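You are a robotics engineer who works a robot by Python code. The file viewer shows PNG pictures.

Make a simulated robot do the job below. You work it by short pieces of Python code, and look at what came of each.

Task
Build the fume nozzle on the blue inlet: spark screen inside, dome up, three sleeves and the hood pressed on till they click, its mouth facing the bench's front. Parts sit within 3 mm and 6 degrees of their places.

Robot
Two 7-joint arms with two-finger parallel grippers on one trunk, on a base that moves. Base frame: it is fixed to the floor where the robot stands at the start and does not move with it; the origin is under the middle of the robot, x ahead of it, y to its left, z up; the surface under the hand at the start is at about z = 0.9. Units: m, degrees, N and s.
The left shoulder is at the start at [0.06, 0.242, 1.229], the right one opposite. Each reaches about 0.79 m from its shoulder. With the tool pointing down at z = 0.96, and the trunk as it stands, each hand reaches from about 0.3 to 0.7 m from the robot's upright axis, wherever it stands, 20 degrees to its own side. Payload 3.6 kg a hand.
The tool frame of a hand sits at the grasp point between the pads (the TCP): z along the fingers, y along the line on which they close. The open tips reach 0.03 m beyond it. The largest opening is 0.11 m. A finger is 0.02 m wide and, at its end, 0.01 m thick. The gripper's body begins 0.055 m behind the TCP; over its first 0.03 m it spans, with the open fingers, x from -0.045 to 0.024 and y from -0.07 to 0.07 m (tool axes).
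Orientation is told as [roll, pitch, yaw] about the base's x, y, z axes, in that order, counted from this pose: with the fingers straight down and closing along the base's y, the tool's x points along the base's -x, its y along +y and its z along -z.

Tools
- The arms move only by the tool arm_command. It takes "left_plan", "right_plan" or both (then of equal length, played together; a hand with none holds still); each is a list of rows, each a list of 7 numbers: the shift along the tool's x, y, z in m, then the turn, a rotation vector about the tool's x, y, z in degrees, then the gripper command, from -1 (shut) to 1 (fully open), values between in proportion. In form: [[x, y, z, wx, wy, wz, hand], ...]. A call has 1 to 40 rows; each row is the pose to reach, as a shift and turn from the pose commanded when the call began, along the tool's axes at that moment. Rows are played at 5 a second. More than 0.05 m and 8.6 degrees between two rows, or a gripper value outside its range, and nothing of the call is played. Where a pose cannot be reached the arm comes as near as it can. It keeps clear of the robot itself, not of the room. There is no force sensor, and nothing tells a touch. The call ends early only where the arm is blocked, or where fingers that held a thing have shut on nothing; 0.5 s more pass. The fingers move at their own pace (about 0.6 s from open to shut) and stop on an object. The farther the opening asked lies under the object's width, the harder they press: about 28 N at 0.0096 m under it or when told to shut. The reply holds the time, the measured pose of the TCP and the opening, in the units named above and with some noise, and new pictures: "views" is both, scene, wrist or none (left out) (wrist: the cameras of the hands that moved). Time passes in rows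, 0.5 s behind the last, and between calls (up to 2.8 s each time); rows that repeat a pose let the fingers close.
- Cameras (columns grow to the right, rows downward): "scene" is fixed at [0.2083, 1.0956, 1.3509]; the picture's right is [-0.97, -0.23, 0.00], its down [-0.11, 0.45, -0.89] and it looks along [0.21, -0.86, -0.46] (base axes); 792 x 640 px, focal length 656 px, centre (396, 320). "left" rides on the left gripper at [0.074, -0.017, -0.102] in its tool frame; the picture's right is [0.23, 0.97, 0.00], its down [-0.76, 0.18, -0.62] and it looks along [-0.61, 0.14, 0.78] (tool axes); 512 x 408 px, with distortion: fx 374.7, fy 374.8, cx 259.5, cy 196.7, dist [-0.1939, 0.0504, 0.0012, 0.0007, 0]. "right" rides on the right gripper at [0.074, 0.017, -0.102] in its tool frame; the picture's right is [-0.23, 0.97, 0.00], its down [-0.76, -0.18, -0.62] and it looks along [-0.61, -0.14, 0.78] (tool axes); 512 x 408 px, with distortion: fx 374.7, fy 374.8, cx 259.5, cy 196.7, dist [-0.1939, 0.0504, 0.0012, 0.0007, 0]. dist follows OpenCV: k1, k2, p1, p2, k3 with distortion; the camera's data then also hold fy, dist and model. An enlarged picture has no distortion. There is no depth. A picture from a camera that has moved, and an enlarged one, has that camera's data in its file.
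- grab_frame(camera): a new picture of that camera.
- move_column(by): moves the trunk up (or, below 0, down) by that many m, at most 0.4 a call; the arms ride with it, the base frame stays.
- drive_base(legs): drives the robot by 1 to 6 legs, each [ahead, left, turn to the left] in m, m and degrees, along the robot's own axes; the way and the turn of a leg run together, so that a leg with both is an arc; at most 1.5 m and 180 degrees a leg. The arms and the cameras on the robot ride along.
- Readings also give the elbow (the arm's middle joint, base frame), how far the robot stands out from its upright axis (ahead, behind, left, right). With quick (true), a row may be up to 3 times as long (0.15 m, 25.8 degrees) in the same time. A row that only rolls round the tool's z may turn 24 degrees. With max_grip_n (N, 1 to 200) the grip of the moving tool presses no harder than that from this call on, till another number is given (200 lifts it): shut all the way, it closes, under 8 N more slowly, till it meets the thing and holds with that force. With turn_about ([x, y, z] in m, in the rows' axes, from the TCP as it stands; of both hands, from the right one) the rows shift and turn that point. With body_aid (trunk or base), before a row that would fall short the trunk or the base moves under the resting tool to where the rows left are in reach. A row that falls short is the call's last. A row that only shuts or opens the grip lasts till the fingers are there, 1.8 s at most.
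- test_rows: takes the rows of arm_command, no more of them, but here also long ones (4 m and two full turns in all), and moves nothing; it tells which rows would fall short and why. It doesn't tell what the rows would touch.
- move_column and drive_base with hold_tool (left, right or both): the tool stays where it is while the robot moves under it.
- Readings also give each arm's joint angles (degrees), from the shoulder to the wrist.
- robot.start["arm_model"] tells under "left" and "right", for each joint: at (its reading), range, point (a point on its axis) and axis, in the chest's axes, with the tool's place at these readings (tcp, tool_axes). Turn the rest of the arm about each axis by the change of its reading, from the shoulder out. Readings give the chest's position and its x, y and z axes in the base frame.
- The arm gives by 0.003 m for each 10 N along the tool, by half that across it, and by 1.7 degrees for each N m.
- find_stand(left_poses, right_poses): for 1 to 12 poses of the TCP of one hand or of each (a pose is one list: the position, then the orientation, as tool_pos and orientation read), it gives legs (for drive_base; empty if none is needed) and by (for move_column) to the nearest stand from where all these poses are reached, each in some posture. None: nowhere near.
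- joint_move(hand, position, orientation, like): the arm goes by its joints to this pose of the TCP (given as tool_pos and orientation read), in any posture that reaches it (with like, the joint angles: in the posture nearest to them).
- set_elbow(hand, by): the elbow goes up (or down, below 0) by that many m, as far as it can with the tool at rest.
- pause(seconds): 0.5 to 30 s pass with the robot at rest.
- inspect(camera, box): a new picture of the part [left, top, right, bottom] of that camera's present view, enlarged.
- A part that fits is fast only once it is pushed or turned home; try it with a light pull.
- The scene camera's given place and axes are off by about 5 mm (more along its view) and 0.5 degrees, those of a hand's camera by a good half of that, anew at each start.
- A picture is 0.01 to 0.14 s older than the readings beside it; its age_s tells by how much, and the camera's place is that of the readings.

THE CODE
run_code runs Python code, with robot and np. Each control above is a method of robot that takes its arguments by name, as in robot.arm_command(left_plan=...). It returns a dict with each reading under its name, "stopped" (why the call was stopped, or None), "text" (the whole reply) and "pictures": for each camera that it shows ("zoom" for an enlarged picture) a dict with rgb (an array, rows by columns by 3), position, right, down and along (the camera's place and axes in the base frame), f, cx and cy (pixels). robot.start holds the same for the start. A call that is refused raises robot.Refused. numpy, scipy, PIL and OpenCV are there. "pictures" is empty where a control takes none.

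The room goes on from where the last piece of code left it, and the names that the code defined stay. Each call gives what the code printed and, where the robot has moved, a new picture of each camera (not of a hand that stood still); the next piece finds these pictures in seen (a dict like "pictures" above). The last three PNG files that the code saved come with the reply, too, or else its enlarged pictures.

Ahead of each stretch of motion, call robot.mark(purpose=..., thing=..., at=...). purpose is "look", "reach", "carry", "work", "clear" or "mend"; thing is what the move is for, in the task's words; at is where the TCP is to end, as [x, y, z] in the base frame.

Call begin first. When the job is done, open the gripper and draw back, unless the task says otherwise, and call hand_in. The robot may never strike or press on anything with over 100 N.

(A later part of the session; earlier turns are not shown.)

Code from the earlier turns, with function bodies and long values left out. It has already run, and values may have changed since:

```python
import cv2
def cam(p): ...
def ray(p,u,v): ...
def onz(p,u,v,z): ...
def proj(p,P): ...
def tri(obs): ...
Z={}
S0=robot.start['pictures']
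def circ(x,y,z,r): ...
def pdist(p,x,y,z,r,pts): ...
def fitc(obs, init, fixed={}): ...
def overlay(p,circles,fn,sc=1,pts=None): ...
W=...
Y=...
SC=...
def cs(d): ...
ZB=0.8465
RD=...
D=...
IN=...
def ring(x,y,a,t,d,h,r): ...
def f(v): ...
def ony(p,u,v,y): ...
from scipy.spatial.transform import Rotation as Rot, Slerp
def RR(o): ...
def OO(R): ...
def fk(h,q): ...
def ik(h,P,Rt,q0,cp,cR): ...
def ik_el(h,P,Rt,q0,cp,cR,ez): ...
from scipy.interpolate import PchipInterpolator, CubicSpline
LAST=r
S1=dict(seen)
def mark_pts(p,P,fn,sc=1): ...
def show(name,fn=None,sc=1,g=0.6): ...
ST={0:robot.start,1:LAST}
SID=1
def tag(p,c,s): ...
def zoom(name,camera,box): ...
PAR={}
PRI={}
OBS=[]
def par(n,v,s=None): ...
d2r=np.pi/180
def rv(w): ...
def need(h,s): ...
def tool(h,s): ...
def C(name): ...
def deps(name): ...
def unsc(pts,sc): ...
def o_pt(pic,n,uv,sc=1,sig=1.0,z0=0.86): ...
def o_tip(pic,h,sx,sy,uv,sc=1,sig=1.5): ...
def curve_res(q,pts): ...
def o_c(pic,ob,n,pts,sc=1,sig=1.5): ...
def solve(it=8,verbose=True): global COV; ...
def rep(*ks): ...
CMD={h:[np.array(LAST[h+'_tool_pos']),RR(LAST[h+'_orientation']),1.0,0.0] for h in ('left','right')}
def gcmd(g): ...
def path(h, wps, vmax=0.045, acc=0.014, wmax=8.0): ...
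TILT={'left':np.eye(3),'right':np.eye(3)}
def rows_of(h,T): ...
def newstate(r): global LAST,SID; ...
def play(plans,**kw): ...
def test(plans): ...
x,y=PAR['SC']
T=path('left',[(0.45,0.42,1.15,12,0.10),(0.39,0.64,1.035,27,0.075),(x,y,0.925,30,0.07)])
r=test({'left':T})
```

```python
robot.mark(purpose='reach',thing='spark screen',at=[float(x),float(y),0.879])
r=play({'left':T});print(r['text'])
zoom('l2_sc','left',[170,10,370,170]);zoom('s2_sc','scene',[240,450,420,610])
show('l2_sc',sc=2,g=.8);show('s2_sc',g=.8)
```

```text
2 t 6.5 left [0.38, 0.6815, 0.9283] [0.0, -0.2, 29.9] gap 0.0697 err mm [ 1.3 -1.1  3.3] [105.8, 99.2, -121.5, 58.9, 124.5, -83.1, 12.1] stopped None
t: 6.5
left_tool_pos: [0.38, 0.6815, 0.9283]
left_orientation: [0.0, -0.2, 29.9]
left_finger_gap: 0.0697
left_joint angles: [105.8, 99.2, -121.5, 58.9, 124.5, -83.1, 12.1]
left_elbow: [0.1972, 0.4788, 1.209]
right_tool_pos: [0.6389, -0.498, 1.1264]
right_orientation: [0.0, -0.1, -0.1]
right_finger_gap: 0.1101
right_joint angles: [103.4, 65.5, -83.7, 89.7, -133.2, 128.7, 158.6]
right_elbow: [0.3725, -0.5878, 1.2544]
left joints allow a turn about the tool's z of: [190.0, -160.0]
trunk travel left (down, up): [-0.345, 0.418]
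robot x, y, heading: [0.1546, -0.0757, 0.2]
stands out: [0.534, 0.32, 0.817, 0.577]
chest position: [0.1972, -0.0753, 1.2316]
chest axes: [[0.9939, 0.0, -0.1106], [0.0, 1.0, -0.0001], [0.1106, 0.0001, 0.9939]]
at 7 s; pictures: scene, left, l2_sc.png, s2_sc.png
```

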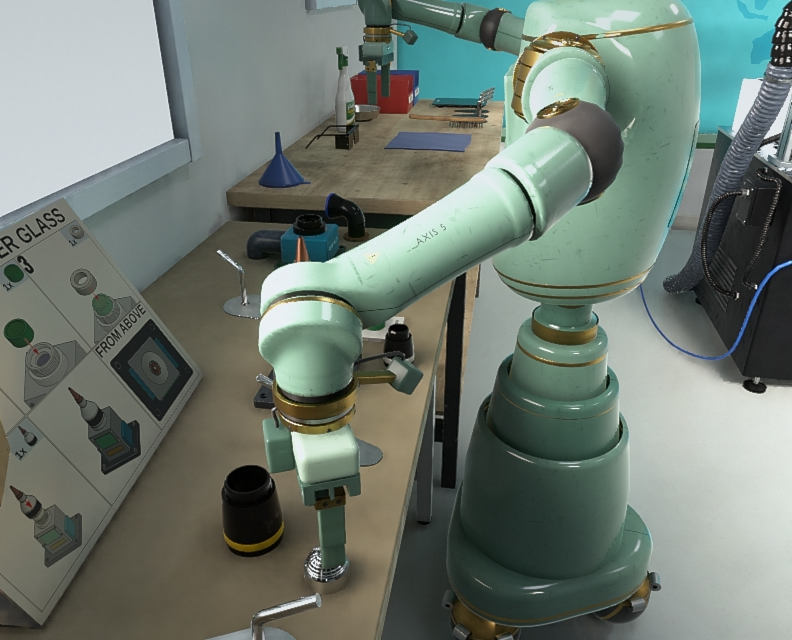

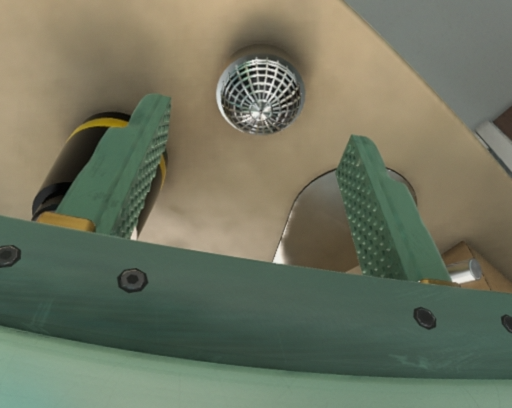

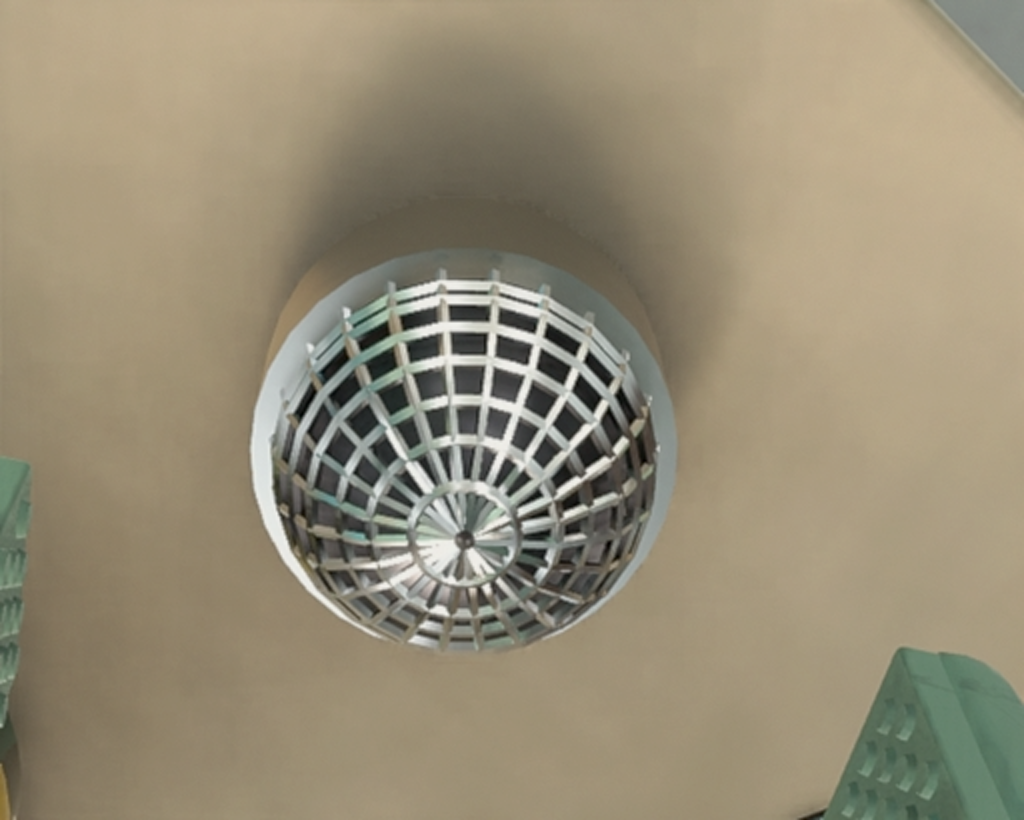

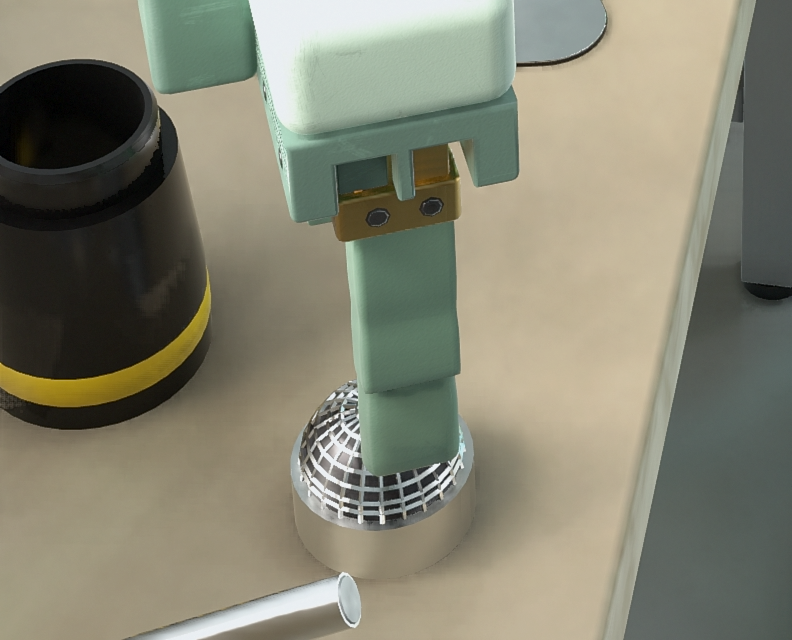

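```python
MNT={}
for h in ('left','right'):
    a=[];b=[]
    for s_,p in ((0,S0[h]),):
        P=np.array(ST[s_][h+'_tool_pos']);R=RR(ST[s_][h+'_orientation'])
        MNT[h]=(R.T@(p['position']-P),R.T@np.stack([p['right'],p['down'],p['along']],1))
def tcp_of(p,h):
    R=np.stack([p['right'],p['down'],p['along']],1)@MNT[h][1].T;R=Rot.from_matrix(R).as_matrix()
    return p['position']-R@MNT[h][0],OO(R)
for k in ['left0','l_white','left1','lf1','lf2','l1_laser','l1_left','l2_sc']: print(k,[a.round(4) for a in tcp_of(Z[k],'left')])
print(tcp_of(seen['left'],'left'))
for i in range(4):
    r=robot.grab_frame(camera='left');print(tcp_of(r['pictures']['left'],'left'),r['pictures']['left']['age_s'])
print(MNT)
```

```text
left0 [array([0.3135, 0.3187, 1.1596]), array([-0.1,  0. ,  0.1])]
l_white [array([0.3135, 0.3187, 1.1596]), array([-0.1,  0. ,  0.1])]
left1 [array([0.4724, 0.2424, 1.1598]), array([-0.0595,  0.0189,  0.0485])]
lf1 [array([0.4724, 0.2424, 1.1598]), array([-0.0595,  0.0189,  0.0485])]
lf2 [array([0.4724, 0.2424, 1.1598]), array([-0.0595,  0.0189,  0.0485])]
l1_laser [array([0.4724, 0.2424, 1.1598]), array([-0.0595,  0.0189,  0.0485])]
l1_left [array([0.4724, 0.2424, 1.1598]), array([-0.0595,  0.0189,  0.0485])]
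l2_sc [array([0.3791, 0.6814, 0.9282]), array([-0.128 , -0.228 , 29.9988])]
(array([0.37911543, 0.68144683, 0.92818677]), array([-0.12796693, -0.22795923, 29.99880385]))
(array([0.37911543, 0.68144683, 0.92818677]), array([-0.12796693, -0.22795923, 29.99880385])) 0.027
(array([0.37911543, 0.68144683, 0.92818677]), array([-0.12796693, -0.22795923, 29.99880385])) 0.027
(array([0.37911543, 0.68144683, 0.92818677]), array([-0.12796693, -0.22795923, 29.99880385])) 0.027
(array([0.37911543, 0.68144683, 0.92818677]), array([-0.12796693, -0.22795923, 29.99880385])) 0.027
{'left': (array([ 0.07392938, -0.01694864, -0.10177057]), array([[ 0.22580005, -0.76250881, -0.60634709],
       [ 0.97419287,  0.17518253,  0.14240762],
       [-0.00240029, -0.6229067 ,  0.78235264]])), 'right': (array([ 0.07365264,  0.01777117, -0.1023287 ]), array([[-0.22650442, -0.76070302, -0.60838253],
       [ 0.9739968 , -0.1782745 , -0.13983601],
       [-0.00210468, -0.62427327,  0.78116302]]))}
at 7 s; pictures: none, as the robot has not moved
```

```python
def st_from(pl,pr,base):
    d={k:v for k,v in base.items() if k!='pictures'}
    for h,p in (('left',pl),('right',pr)):
        a,b=tcp_of(p,h);d[h+'_tool_pos']=a;d[h+'_orientation']=b
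    return d
ST[1]=st_from(Z['left1'],Z['right1'],ST[1])
def snap():
    ps={c:robot.grab_frame(camera=c)['pictures'][c] for c in ('left','right','scene')}
    ST[SID]=st_from(ps['left'],ps['right'],LAST)
    for c in ps: Z[f'{c}{SID}']=tag(ps[c],c,SID)
    for h in ('left','right'): need(h,SID)
    print('snap',SID,*[(h,ST[SID][h+'_tool_pos'].round(4),ST[SID][h+'_orientation'].round(2)) for h in ('left','right')])
snap()
def zoom_at(name,c,P,half):
    u,v=proj(C(f'{c}{SID}'),np.array(P))[0];Wd,Hh=(792,640) if c=='scene' else (512,408)
    u=np.clip(u,half,Wd-half);v=np.clip(v,half*.8,Hh-half*.8)
    return zoom(name,c,[u-half,v-half*.8,u+half,v+half*.8])
o_pt('l2_sc','apex',(464,540),2)
o_c('l2_sc','SC','sh',[(251,450),(470,248),(677,455),(300,325),(620,310),(290,570),(632,580)],2,sig=1)
o_c('l2_sc','SC','b',[(470,196),(320,258),(610,250)],2)
o_tip('l2_sc','left',1,1,(900,646),2);o_tip('l2_sc','left',1,-1,(31,461),2)
solve();rep('c','pad','zb','SC','apex');print(PAR['IN'],PAR['Y'])
zoom_at('s2_rf','scene',tool('right',2)[0],55);show('s2_rf')
```

```text
snap 2 ('left', array([0.3791, 0.6814, 0.9282]), array([-0.13, -0.23, 30.  ])) ('right', array([ 0.6377, -0.4982,  1.1261]), array([-0.1 , -0.02, -0.12]))
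bad: [('s_in2:INin', [-1.9, 1.3, -0.5, 1.8, 1.2, 0.2, 0.3, 2.5])]
c_scene [-0.0024  0.0057 -0.0065  0.0023 -0.0038 -0.0032] +- [1.4 1.3 2.1 1.4 1.7 1.6]
c_left [-0.0005  0.001   0.0025  0.0002  0.0015  0.0007] +- [0.3 0.4 0.7 2.  1.9 1.1]
c_right [-0.0014  0.0015 -0.0046  0.0017 -0.0027  0.0046] +- [0.7 0.6 0.8 3.6 4.  1.5]
pad [0.0098 0.001  0.03  ] +- [0.1 0.2 0.5]
zb [0.8416] +- [1.2]
SC [0.379  0.6824] +- [0.6 0.6]
SC_sh_z [0.8571] +- [1.2]
SC_sh_r [0.0217] +- [0.1]
SC_b_r [0.022] +- [0.3]
apex [0.3793 0.6823 0.8735] +- [0.6 0.7 1.2]
[ 0.6788406  -0.08819944] [0.46909661 0.65025578]
at 7 s; pictures: s2_rf.png
```

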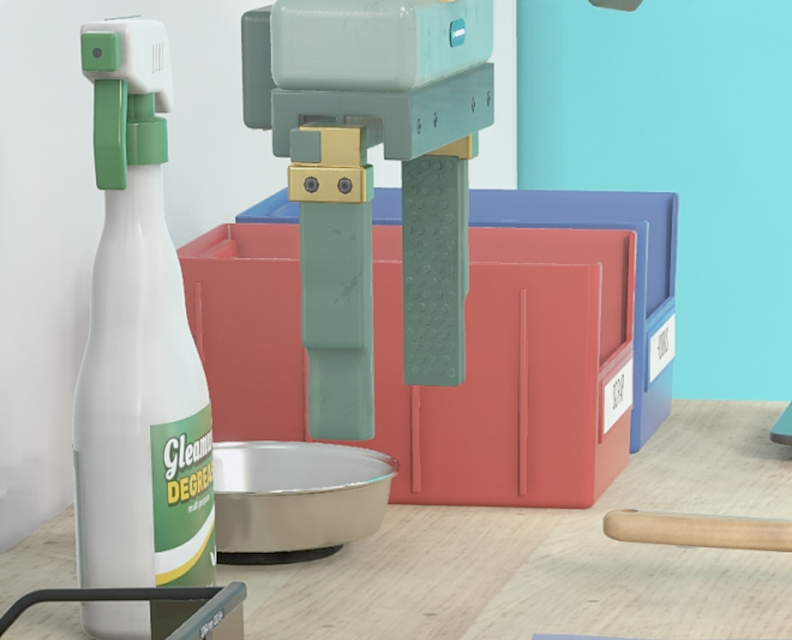

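```python
par('kn',[0.006,0.022,-0.045],0.01)
def o_kn(pic,h,sx,sy,uv,sc=1,sig=1.0):
    uv=unsc(uv,sc)[0];s=Z[pic]['sid'];need(h,s);g=ST[s][h+'_finger_gap']/2
    def f():
        P,R=tool(h,s);a=PAR['kn']
        return (proj(C(pic),P+R@np.array([sx*a[0],sy*(g+a[1]),a[2]]))[0]-uv)/sig
    OBS.append((f'{pic}:kn{sx}{sy}',deps(pic)+['kn',f'n_{h}{s}'],f))
o_kn('sf','left',-1,1,(280,250));o_kn('sf','left',1,1,(330,252))
o_kn('s2_sc','left',-1,1,(377,217));o_kn('s2_sc','left',1,1,(431,207))
o_kn('s2_rf','right',-1,1,(311,184));o_kn('s2_rf','right',1,1,(345,185.5))
o_tip('s2_rf','right',-1,-1,(404,385));o_tip('s2_rf','right',1,-1,(460,387))
o_c('s_in2','IN','lg',[(385,232),(300,243),(470,241)],sig=2.5)
OBS.append(('lgr',['IN_lg_r','IN_in_r'],lambda:(PAR['IN_lg_r']-PAR['IN_in_r'])/1e-4))
solve();rep('c','pad','kn','zb','SC','apex','IN','n');print(PAR['Y'],tool('left',2)[0])
```

```text
bad: [('s_in2:INin', [-1.9, 1.3, -0.6, 1.8, 1.3, 0.2, 0.4, 2.6])]
c_scene [-0.0029  0.0046 -0.0078  0.0006 -0.0028 -0.0013] +- [0.8 1.  1.5 0.8 0.9 1.3]
c_left [-0.0004  0.001   0.0026  0.0004  0.0009  0.0017] +- [0.3 0.4 0.7 1.8 1.8 1. ]
c_right [-0.0012  0.0021 -0.0045  0.0057 -0.0036  0.0038] +- [0.7 0.6 0.7 3.1 3.7 1.5]
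pad [0.0098 0.001  0.03  ] +- [0.1 0.2 0.5]
zb [0.8409] +- [0.8]
SC [0.3794 0.6826] +- [0.5 0.5]
SC_sh_z [0.8567] +- [0.8]
SC_sh_r [0.0218] +- [0.1]
SC_b_r [0.022] +- [0.2]
IN [ 0.6778 -0.0887] +- [0.8 1.6]
IN_in_z [0.9277] +- [0.8]
IN_in_r [0.0223] +- [0.2]
IN_sh_z [0.916] +- [0.9]
IN_sh_r [0.034] +- [0.3]
IN_b_z [0.903] +- [0.9]
IN_b_r [0.0341] +- [0.4]
IN_sp_z [0.9266] +- [0.9]
IN_sp_r [0.0264] +- [0.4]
IN_lg_z [0.9207] +- [0.9]
IN_lg_r [0.0223] +- [0.3]
n_left1 [-0.0009  0.0001 -0.0004  0.0003  0.0008 -0.0003] +- [0.3 0.4 0.4 1.1 1.2 1.1]
n_right1 [-0. -0.  0. -0.  0. -0.] +- [0.5 0.5 0.5 1.4 1.4 1.4]
n_left0 [ 0.     -0.0001  0.0003 -0.0001 -0.0006 -0.0009] +- [0.4 0.4 0.5 1.2 1.2 1. ]
n_right0 [-0.0002 -0.     -0.0001 -0.0002  0.0006  0.0002] +- [0.5 0.5 0.5 1.4 1.4 1.4]
apex [0.3798 0.6825 0.8731] +- [0.5 0.5 0.8]
n_left2 [ 0.0004 -0.0002 -0.0001  0.      0.0005 -0.0003] +- [0.4 0.5 0.4 1.4 1.3 1.4]
n_right2 [ 0.0007  0.0001  0.0004  0.0002  0.0003 -0.0005] +- [0.5 0.5 0.5 1.3 1.4 1.3]
kn [ 0.0055  0.0161 -0.0494] +- [0.1 0.6 0.6]
[0.46963556 0.6501468 ] [0.37947902 0.6812652  0.928108  ]
at 7 s; pictures: none, as the robot has not moved
```

```python
def sync(h):
    CMD[h][0]=(2*tool(h,SID)[0]+np.array(LAST[h+'_tool_pos']))/3
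sync('left')
x,y=PAR['SC']
T=path('left',[(x,y,0.8795,30,0.06)],acc=0.009)
T=np.vstack([T,[x,y,0.8795,30,0.0]])
r=play({'left':T},max_grip_n=18)
```

```text
3 t 8.7 left [0.379, 0.6842, 0.8789] [0.0, 0.0, 30.1] gap 0.042 err mm [-0.4  1.6 -0.6] [99.9, 91.4, -136.1, 51.6, 138.3, -68.0, 0.2] stopped None
at 9 s; pictures: scene, left
```

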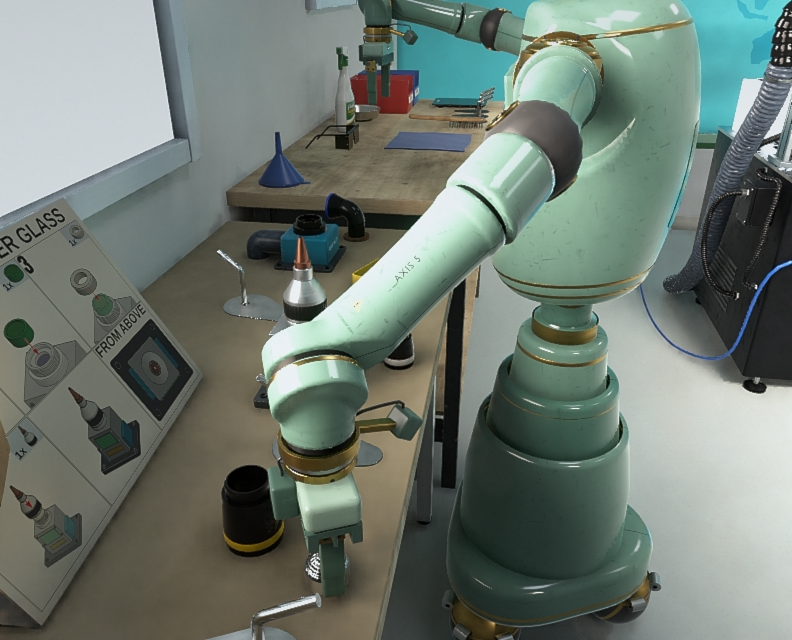

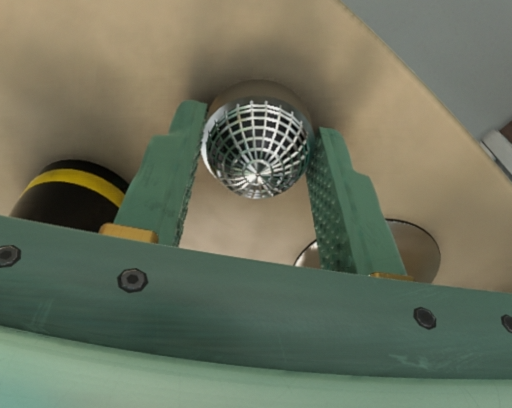

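```python
snap()
zoom('l3_sc','left',[170,65,350,209]);zoom('s3_sc','scene',[260,500,400,615])
x,y=PAR['IN']
T=path('left',[(0.385,0.675,0.95,29,0),(0.46,0.57,1.07,20,0),(0.60,0.37,1.125,5,0),(0.668,0.10,1.10,-8,0),(x,y+0.025,1.04,-14,0),(x,y,0.995,-15,0)])
r=test({'left':T})
if 'every row is in reach' in r:
    robot.mark(purpose='carry',thing='spark screen',at=[float(x),float(y),0.96])
    r=play({'left':T})
```

```text
snap 3 ('left', array([0.3792, 0.6828, 0.8786]), array([-1.600e-01,  3.000e-02,  3.004e+01])) ('right', array([ 0.6376, -0.4983,  1.126 ]), array([-0.09, -0.03, -0.12]))
every row is in reach
4 t 14.8 left [0.6767, -0.0873, 0.9943] [0.2, -0.2, -15.1] gap 0.042 err mm [-1.1  1.4 -0.7] [86.8, 4.3, -83.8, 69.6, 115.5, -111.9, 86.1] stopped None
at 15 s; pictures: scene, left, 051_zoom.png, 052_zoom.png
```

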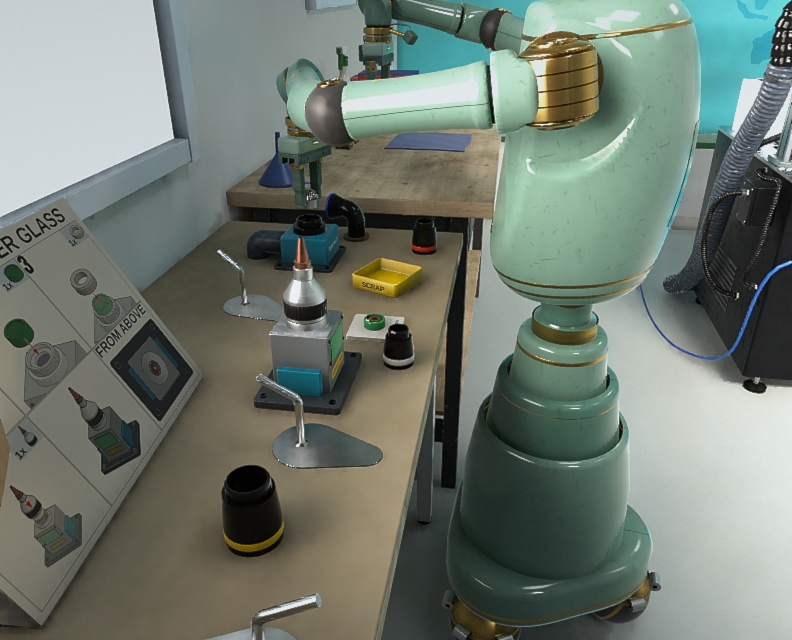

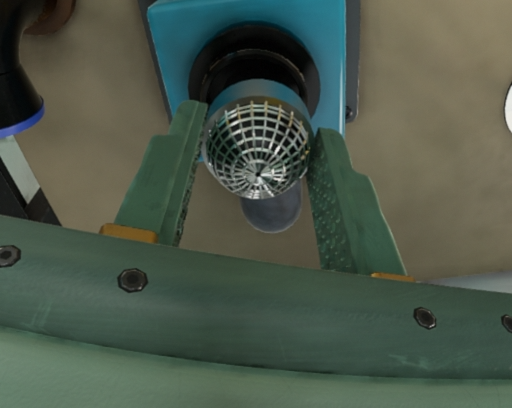

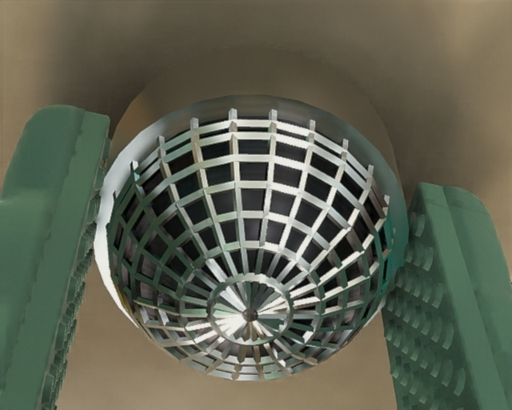

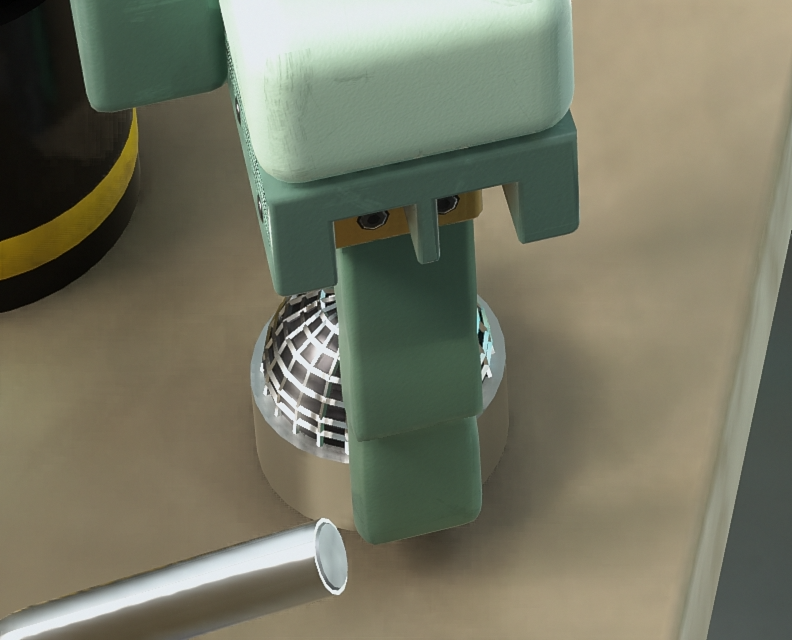

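```python
snap()
zoom('l4_in','left',[155,10,360,174]);zoom('s4_in','scene',[265,165,355,238]);zoom('l4_hood','left',[0,0,180,144])
show('l4_in',sc=2,g=.45);show('s4_in',g=.55);show('l4_hood',sc=2,g=.5)
```

```text
snap 4 ('left', array([ 0.6772, -0.0875,  0.9946]), array([ -0.04,  -0.23, -14.93])) ('right', array([ 0.6379, -0.4986,  1.1259]), array([-0.08, -0.01, -0.13]))
at 15 s; pictures: l4_in.png, s4_in.png, l4_hood.png
```

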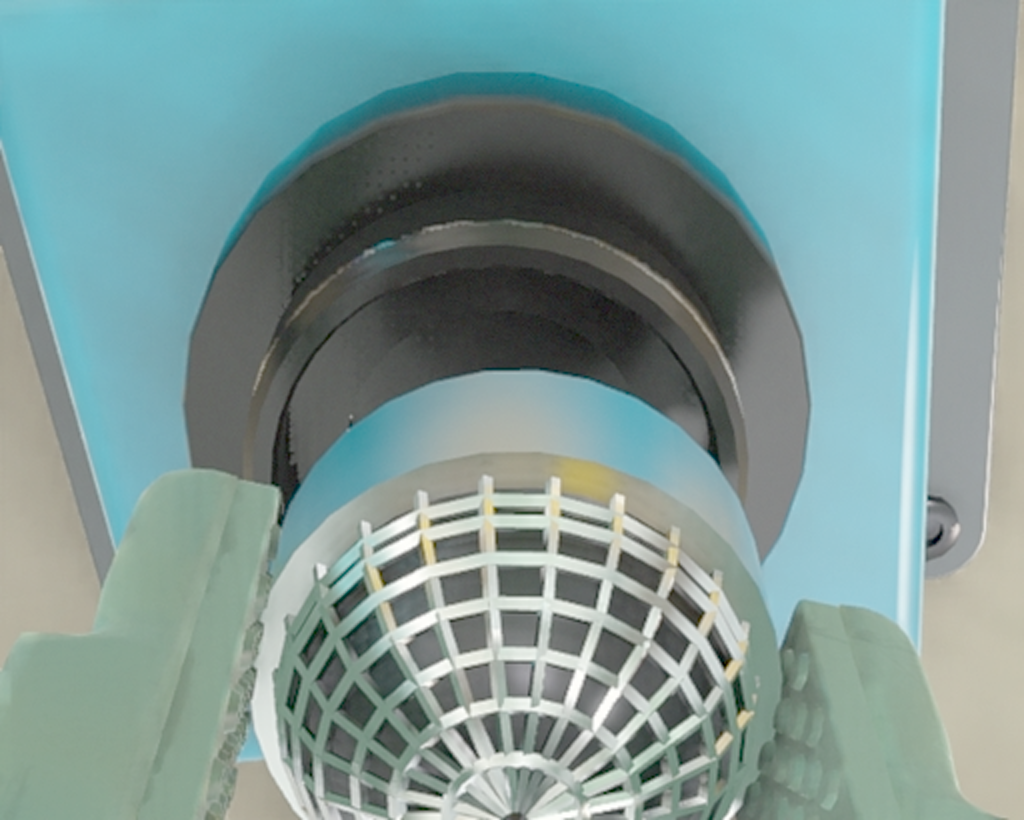

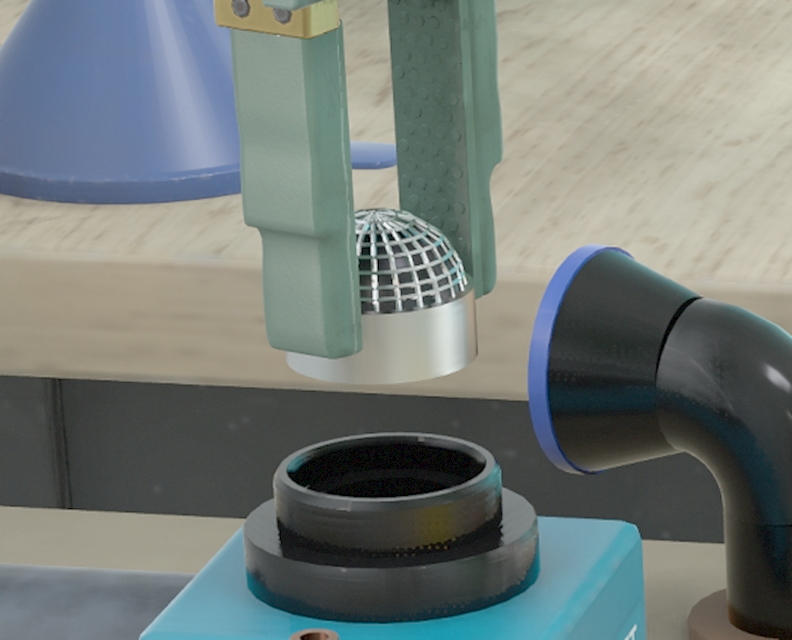

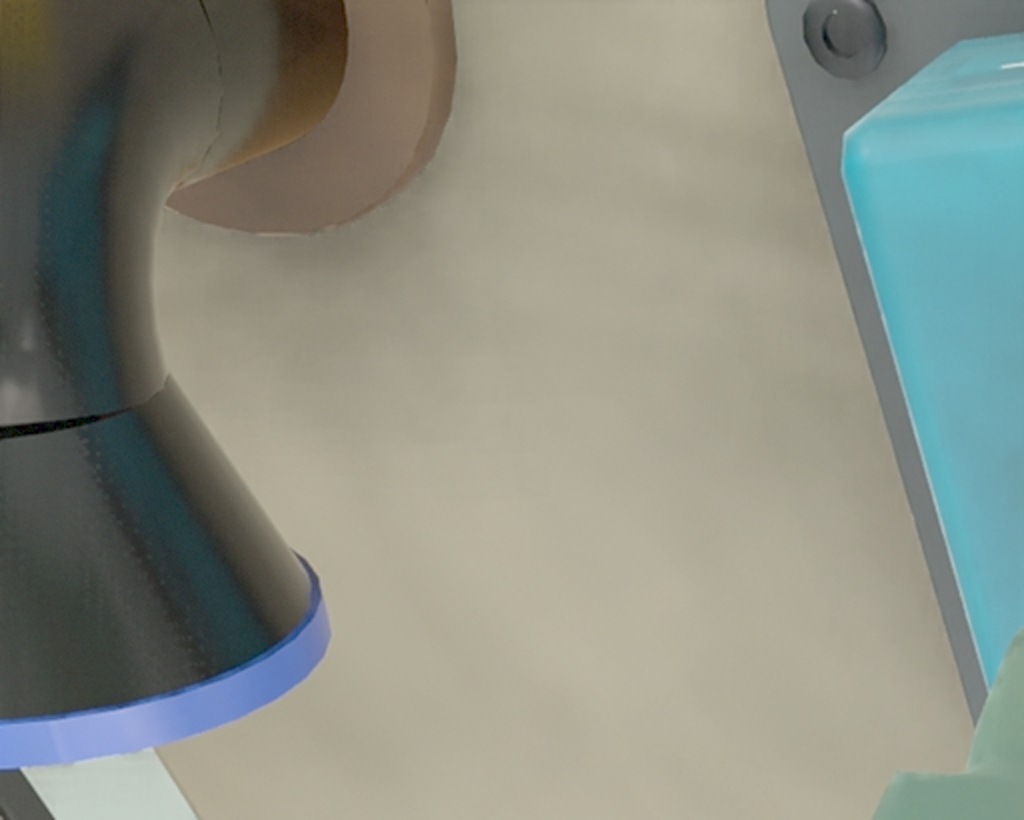

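```python
def held_frame(hn,h,s):
    P,R=tool(h,s);a=PAR[hn]
    return P+R@a[:3],R@rv([a[3],a[4],0])@np.diag([-1,1,-1.])
def held_circ(hn,h,s,ob,n):
    c,R=held_frame(hn,h,s);z=0 if n=='b' else PAR[f'{ob}_{n}_z'][0]-PAR['zb'][0]
    return circ(0,0,z,PAR[f'{ob}_{n}_r'][0])@R.T+c
def o_h(pic,hn,h,ob,n,pts,sc=1,sig=1.2):
    pts=unsc(pts,sc);s=Z[pic]['sid'];need(h,s)
    OBS.append((f'{pic}:{hn}{n}',deps(pic)+[hn,f'n_{h}{s}',f'{ob}_{n}_r']+([] if n=='b' else ['zb',f'{ob}_{n}_z']),lambda:curve_res(proj(C(pic),held_circ(hn,h,s,ob,n)),pts)/sig))
par('hSC',[0,0,0.038,0,0],[.003,.001,.002,.005,.01])
o_h('l4_in','hSC','left','SC','b',[(520,369),(400,396),(320,458),(630,398),(700,448)],2)
o_h('l4_in','hSC','left','SC','sh',[(520,453),(380,486),(300,552),(254,680),(650,484),(740,560),(780,660),(280,790)],2)
o_h('s4_in','hSC','left','SC','b',[(287,358),(383,384),(478,353),(330,380),(440,377)])
o_h('s4_in','hSC','left','SC','sh',[(383,314),(440,307),(475,288)])
o_c('l4_in','IN','sh',[(185,410),(198,318),(810,405),(797,325),(490,96),(300,170),(680,160),(785,520)],2)
o_c('l4_in','IN','b',[(495,72),(380,92),(610,93)],2)
o_c('l4_in','IN','in',[(500,266),(330,332),(288,410),(670,345),(712,440)],2)
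o_c('s4_in','IN','sh',[(244,531),(538,524),(387,569)])
o_c('s4_in','IN','b',[(247,585),(388,623),(539,578)])
o_c('s4_in','IN','in',[(287,470),(488,466),(387,497),(387,441)])
o_pt('l4_hood','iC',(840,34),2,sig=1.5);o_pt('l4_in','iA',(930,526),2,sig=2)
o_kn('s4_in','left',-1,1,(240,8),sig=1.5);o_kn('s4_in','left',1,1,(282,14),sig=1.5)
o_kn('s3_sc','left',-1,1,(372,218),sig=2);o_kn('s3_sc','left',1,1,(445,203),sig=2)
o_c('l4_hood','D','b',[(456,50),(440,140),(390,200)],2);o_c('l4_hood','D','t',[(270,234),(190,217),(434,50)],2)
solve();rep('c','zb','IN','hSC','SC','D','n_left4');print(held_frame('hSC','left',4)[0],tool('left',4)[0],CMD['left'][0])
def stat(ob): return [circ(*PAR[ob],PAR['zb' if k==ob+'_b_r' and ob!='IN' else k[:-1]+'z'][0],PAR[k][0]) for k in PAR if k.startswith(ob+'_') and k.endswith('_r')]
cc=stat('IN')+[held_circ('hSC','left',4,'SC',n) for n in ('b','sh')]
overlay(C('l4_in'),cc,'o1.png',2);overlay(C('s4_in'),cc,'o2.png')
```

```text
bad: [('s_in2:INin', [-1.4, 1.8, -0.0, 1.7, 1.2, 0.1, 0.8, 3.2]), ('l4_in:INsh', [0.8, 0.8, 0.5, 0.7, -2.7, 0.2, -0.6, 1.3]), ('s4_in:INin', [-1.9, -0.9, 2.6, 1.5])]
c_scene [-0.003   0.0052 -0.0071  0.0014 -0.0033 -0.0002] +- [0.7 0.9 1.2 0.7 0.8 1.1]
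c_left [-0.0003  0.0008  0.0021 -0.0017  0.0001  0.0017] +- [0.3 0.4 0.6 1.6 1.5 1. ]
c_right [-0.0007  0.0017 -0.0049  0.0032 -0.0062  0.0037] +- [0.5 0.5 0.6 2.8 2.6 1.4]
zb [0.841] +- [0.7]
SC [0.3799 0.6826] +- [0.4 0.4]
SC_sh_z [0.857] +- [0.7]
SC_sh_r [0.0217] +- [0.1]
SC_b_r [0.0218] +- [0.1]
IN [ 0.6787 -0.0899] +- [0.4 0.5]
IN_in_z [0.9279] +- [0.6]
IN_in_r [0.0226] +- [0.1]
IN_sh_z [0.9157] +- [0.6]
IN_sh_r [0.0338] +- [0.1]
IN_b_z [0.9029] +- [0.6]
IN_b_r [0.034] +- [0.2]
IN_sp_z [0.9267] +- [0.7]
IN_sp_r [0.0264] +- [0.4]
IN_lg_z [0.9208] +- [0.6]
IN_lg_r [0.0226] +- [0.2]
D [ 0.6246 -0.2346] +- [0.5 0.7]
D_t_z [0.8457] +- [0.7]
D_t_r [0.0298] +- [0.2]
D_b_r [0.03] +- [0.3]
n_left4 [-0.0006  0.0001 -0.0008 -0.     -0.0003 -0.0008] +- [0.3 0.4 0.3 1.3 1.2 1.3]
hSC [-0.0008 -0.0002  0.0379  0.0012 -0.0022] +- [0.2 0.1 0.6 4.4 7.1]
[ 0.67747    -0.08781243  0.95592639] [ 0.67660005 -0.08739673  0.9938675 ] [ 0.67784291 -0.08874592  0.995     ]
at 15 s; pictures: o1.png, o2.png
```

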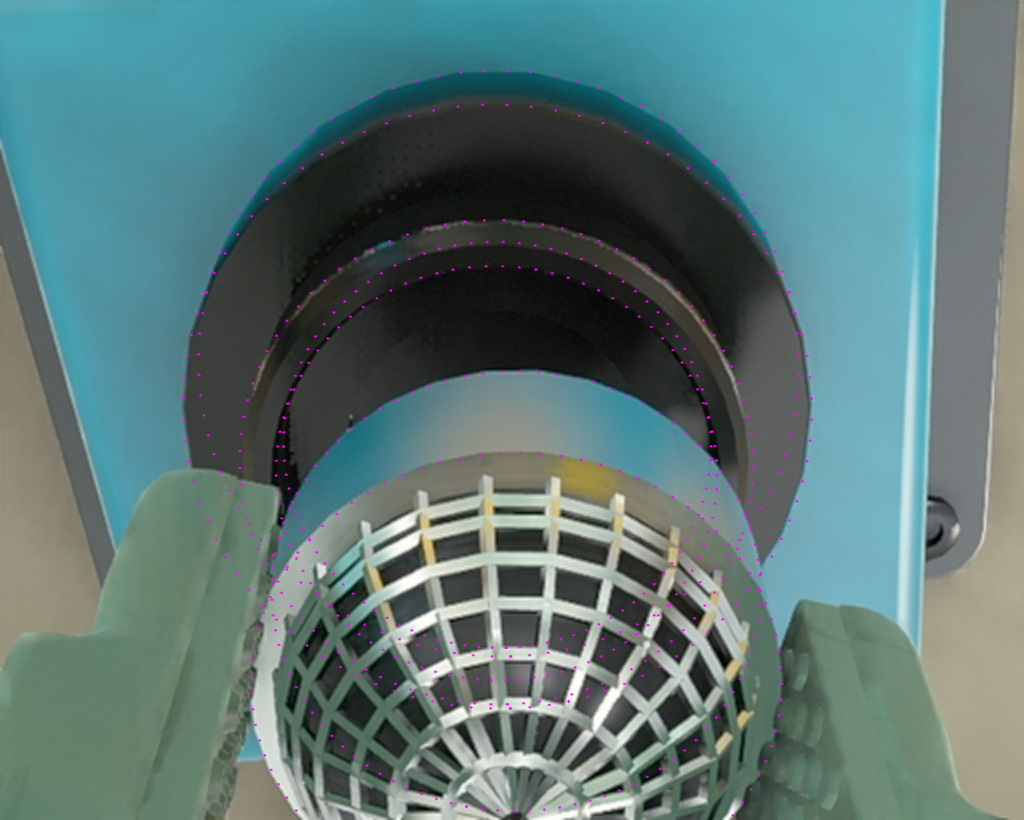

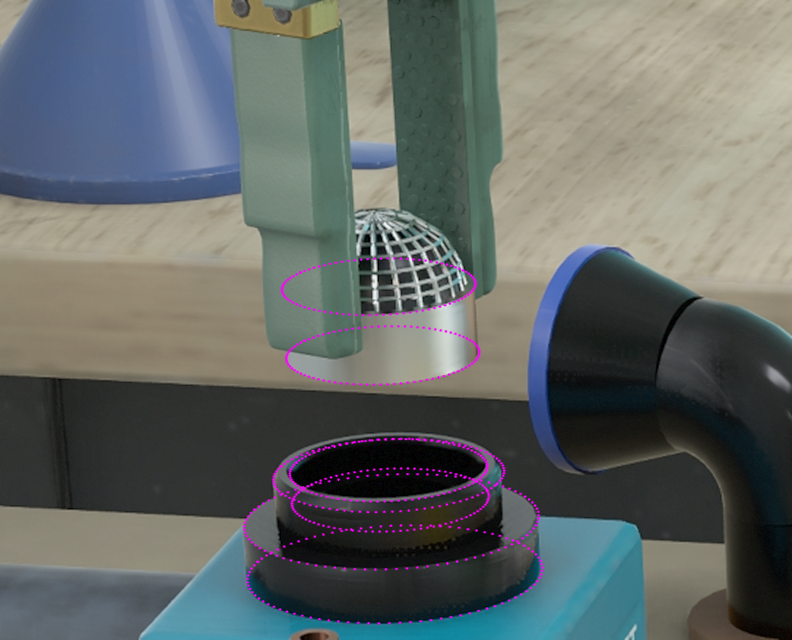

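```python
def rel(h,d,gap=None,acc=0.008,vmax=0.03,lat_first=True):
    P,R,g,yaw=CMD[h];gap=(g+1)*0.055 if gap is None else gap;d=np.array(d,float)
    w=[(*(P+d),yaw,gap)]
    if lat_first and abs(d[2])>0.008: w=[(*(P+d*[1,1,.6]),yaw,gap)]+w
    return path(h,w,vmax=vmax,acc=acc)
c=held_frame('hSC','left',4)[0]
r=play({'left':rel('left',np.r_[PAR['IN'],0.9300]-c)})
```

```text
5 t 15.8 left [0.6779, -0.0895, 0.9676] [0.2, -0.2, -15.1] gap 0.042 err mm [-1.2  1.3 -1.5] [84.0, 3.3, -84.2, 67.4, 111.7, -109.2, 83.7] stopped None
at 16 s; pictures: scene, left
```

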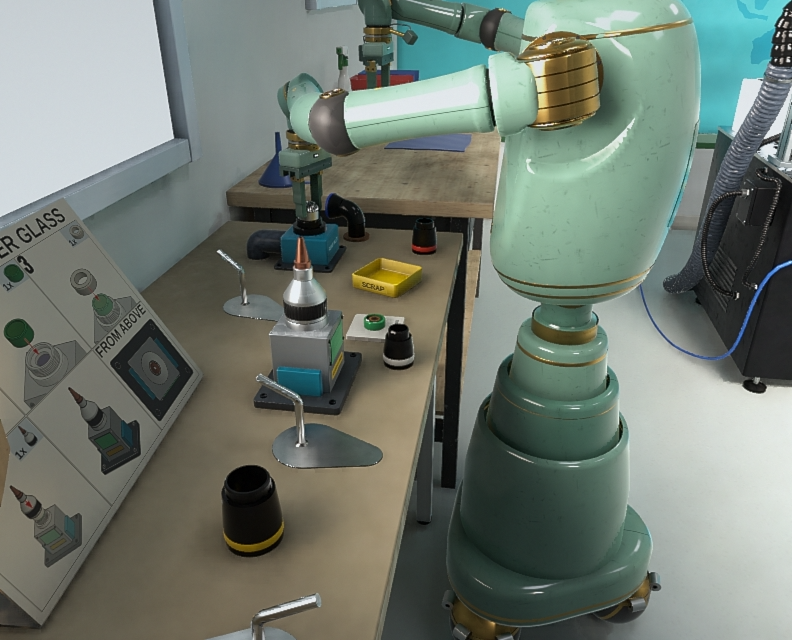

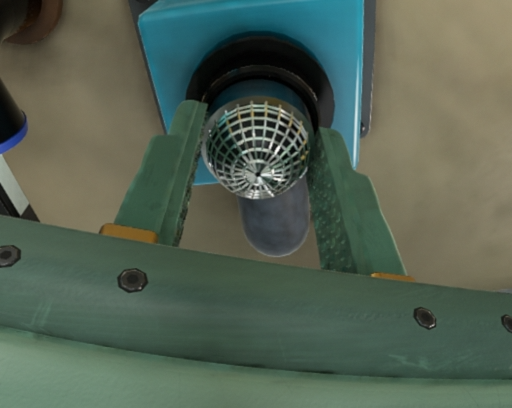

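```python
snap()
zoom('l5_in','left',[155,30,360,194]);zoom('s5_in','scene',[280,190,340,238])
show('l5_in',sc=2,g=.45);show('s5_in',g=.55)
print(held_frame('hSC','left',5)[0])
```

```text
snap 5 ('left', array([ 0.6792, -0.0919,  0.9684]), array([ -0.1 ,  -0.26, -14.86])) ('right', array([ 0.6379, -0.4986,  1.1259]), array([-0.08, -0.02, -0.12]))
[ 0.68007572 -0.09231807  0.93049787]
at 16 s; pictures: l5_in.png, s5_in.png
```

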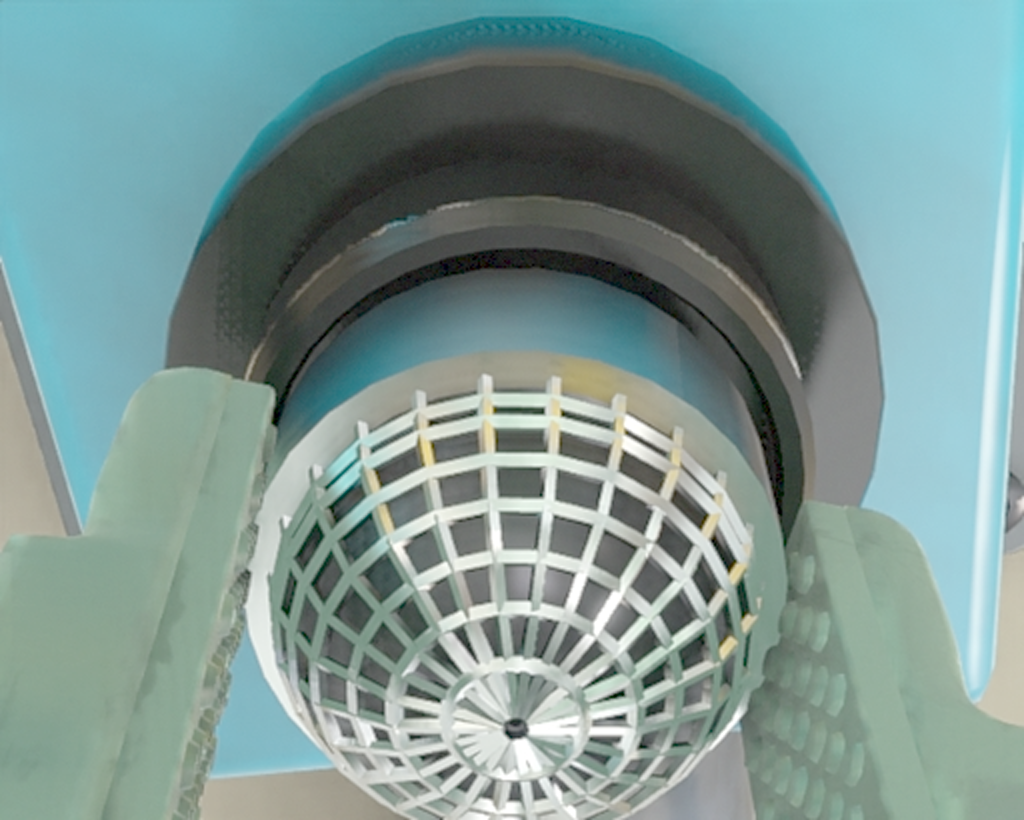

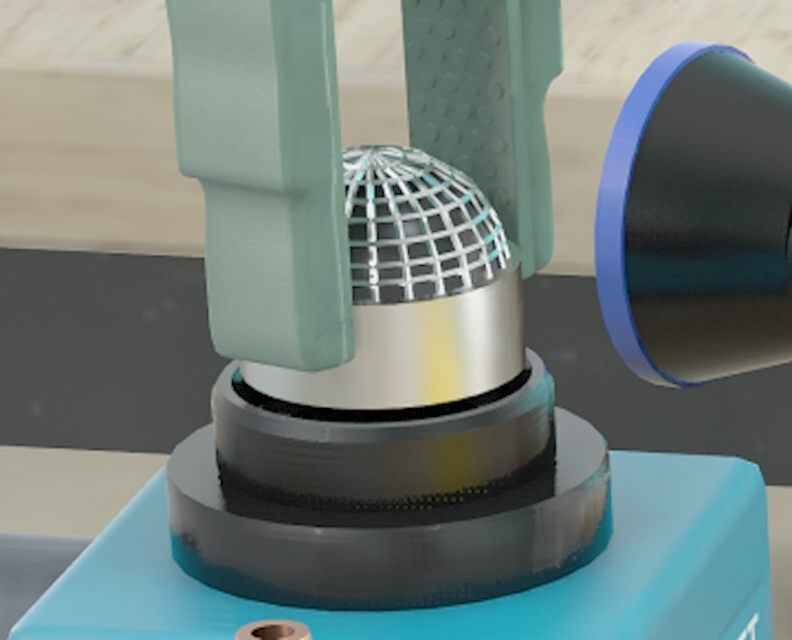

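```python
def need(h,s): par(f'n_{h}{s}',np.zeros(6),[.0008,.001,.0006]+[.1*d2r]*3)
for k in PRI:
    if k.startswith('n_'): PRI[k]=(PRI[k][0],np.array([.0008,.001,.0006]+[.1*d2r]*3))
o_h('l5_in','hSC','left','SC','b',[(520,268),(400,293),(320,355),(630,293),(700,343)],2)
o_h('l5_in','hSC','left','SC','sh',[(520,351),(380,384),(247,590),(650,382),(786,570),(290,712)],2)
o_h('s5_in','hSC','left','SC','b',[(241,368),(383,409),(526,362),(310,402),(460,400)],sig=2)
o_h('s5_in','hSC','left','SC','sh',[(383,304),(460,294)],sig=2)
o_c('l5_in','IN','sh',[(168,335),(198,248),(885,400),(875,312),(530,52),(320,112),(730,115),(866,495)],2)
o_c('l5_in','IN','b',[(530,16),(400,38),(655,36)],2)
o_c('l5_in','IN','in',[(520,249),(400,277),(320,340),(650,280),(740,365),(780,460)],2)
solve();print(PAR['IN'],PAR['IN_in_z'],PAR['IN_in_r'],held_frame('hSC','left',5)[0],tool('left',5)[0],CMD['left'][0])
```

```text
bad: [('s_in2:INin', [-1.6, 1.8, -0.3, 1.4, 1.0, -0.1, 0.8, 3.2])]
[ 0.67911197 -0.09042317] [0.92790121] [0.02248231] [ 0.67913565 -0.09110144  0.93052392] [ 0.67828131 -0.0906827   0.96849362] [ 0.67908414 -0.09084154  0.96907361]
at 16 s; pictures: none, as the robot has not moved
```

```python
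P=CMD['left'][0];yaw=CMD['left'][3]
T=[[*(P+[0,0.0006,-dz]),yaw,0] for dz in (0.0015,0.005,0.008,0.0097)]
r=play({'left':T})
snap();zoom('s6_in','scene',[280,190,340,238]);show('s6_in',g=.55);zoom('l6_in','left',[155,30,360,194]);show('l6_in',sc=2,g=.45)
```

```text
6 t 16.7 left [0.6765, -0.0882, 0.959] [0.2, -0.2, -15.1] gap 0.042 err mm [-2.6  2.  -0.4] [83.0, 3.3, -84.4, 67.2, 110.3, -108.2, 83.0] stopped None
snap 6 ('left', array([ 0.6779, -0.0892,  0.959 ]), array([  0.  ,  -0.2 , -14.99])) ('right', array([ 0.6378, -0.4986,  1.1259]), array([-0.08, -0.01, -0.12]))
at 17 s; pictures: scene, left, s6_in.png, l6_in.png
```

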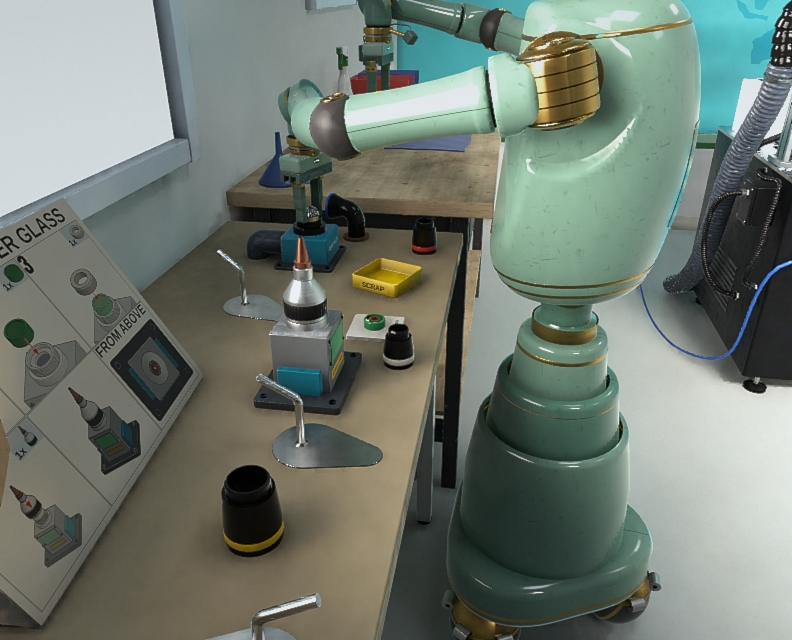

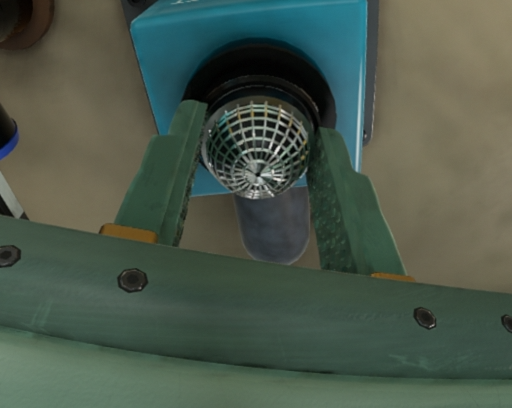

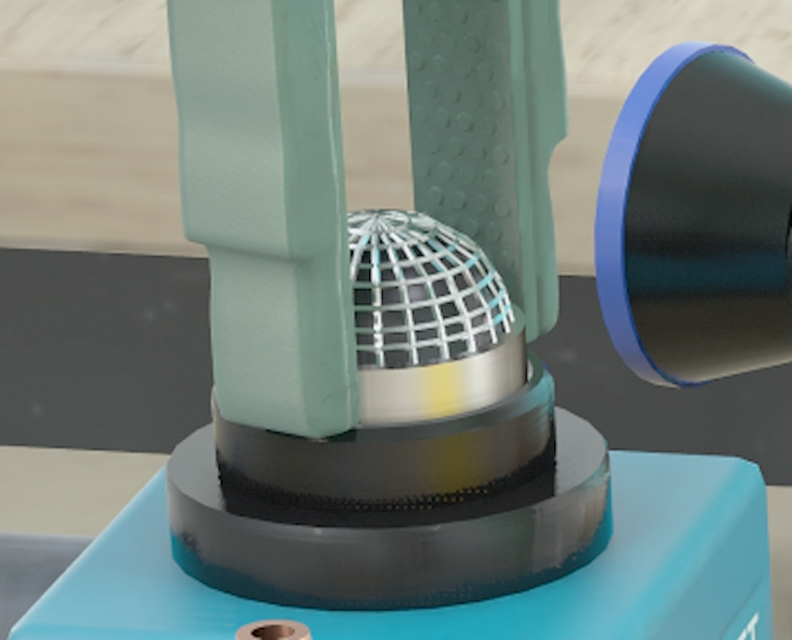

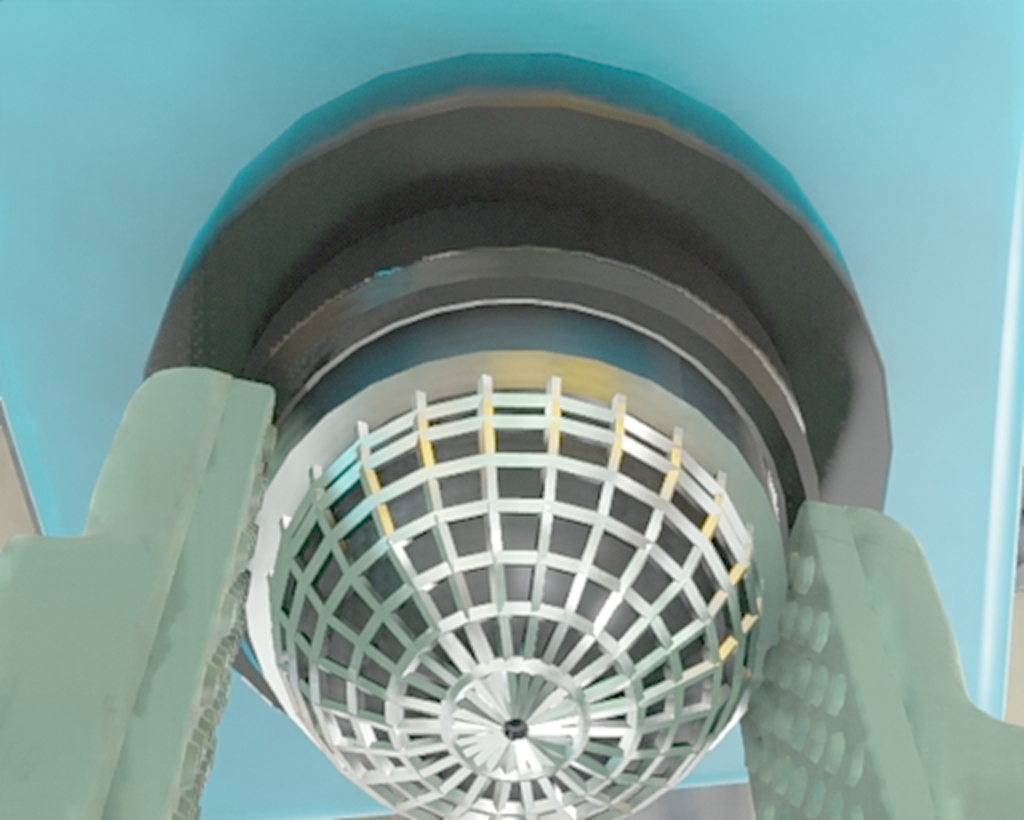

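```python
P=CMD['left'][0];yaw=CMD['left'][3]
robot.mark(purpose='clear',thing='spark screen',at=[float(P[0]),float(P[1]),1.0])
r=play({'left':[[*P,yaw,0.062],[*(P+[0,0,.012]),yaw,0.066],[*(P+[0,0,.035]),yaw,0.07]]})
x,y=PAR['Y'];print(x,y)
T=path('left',[(0.677,-0.06,1.045,-14,0.075),(0.665,0.10,1.10,-8,0.085),(0.60,0.37,1.12,5,0.085),(0.49,0.61,1.05,22,0.085),(x,y,0.96,25,0.085),(x,y,0.877,25,0.085)])
r=test({'left':T})
if 'every row is in reach' in r:
    robot.mark(purpose='reach',thing='yellow sleeve',at=[float(x),float(y),0.877])
    r=play({'left':T},max_grip_n=200)
```

```text
7 t 18.6 left [0.6758, -0.0895, 0.9935] [0.0, 0.0, -15.1] gap 0.07 err mm [-3.3  0.7 -0.9] [86.9, 3.8, -84.0, 69.1, 115.6, -111.8, 86.1] stopped None
0.46997839330523367 0.6498594154028076
every row is in reach
8 t 24.5 left [0.4669, 0.6505, 0.8749] [0.0, 0.1, 24.8] gap 0.0849 err mm [-3.1  0.6 -2.1] [68.2, 82.1, -96.4, 49.7, 131.1, -72.9, 7.7] stopped None
at 25 s; pictures: scene, left
```

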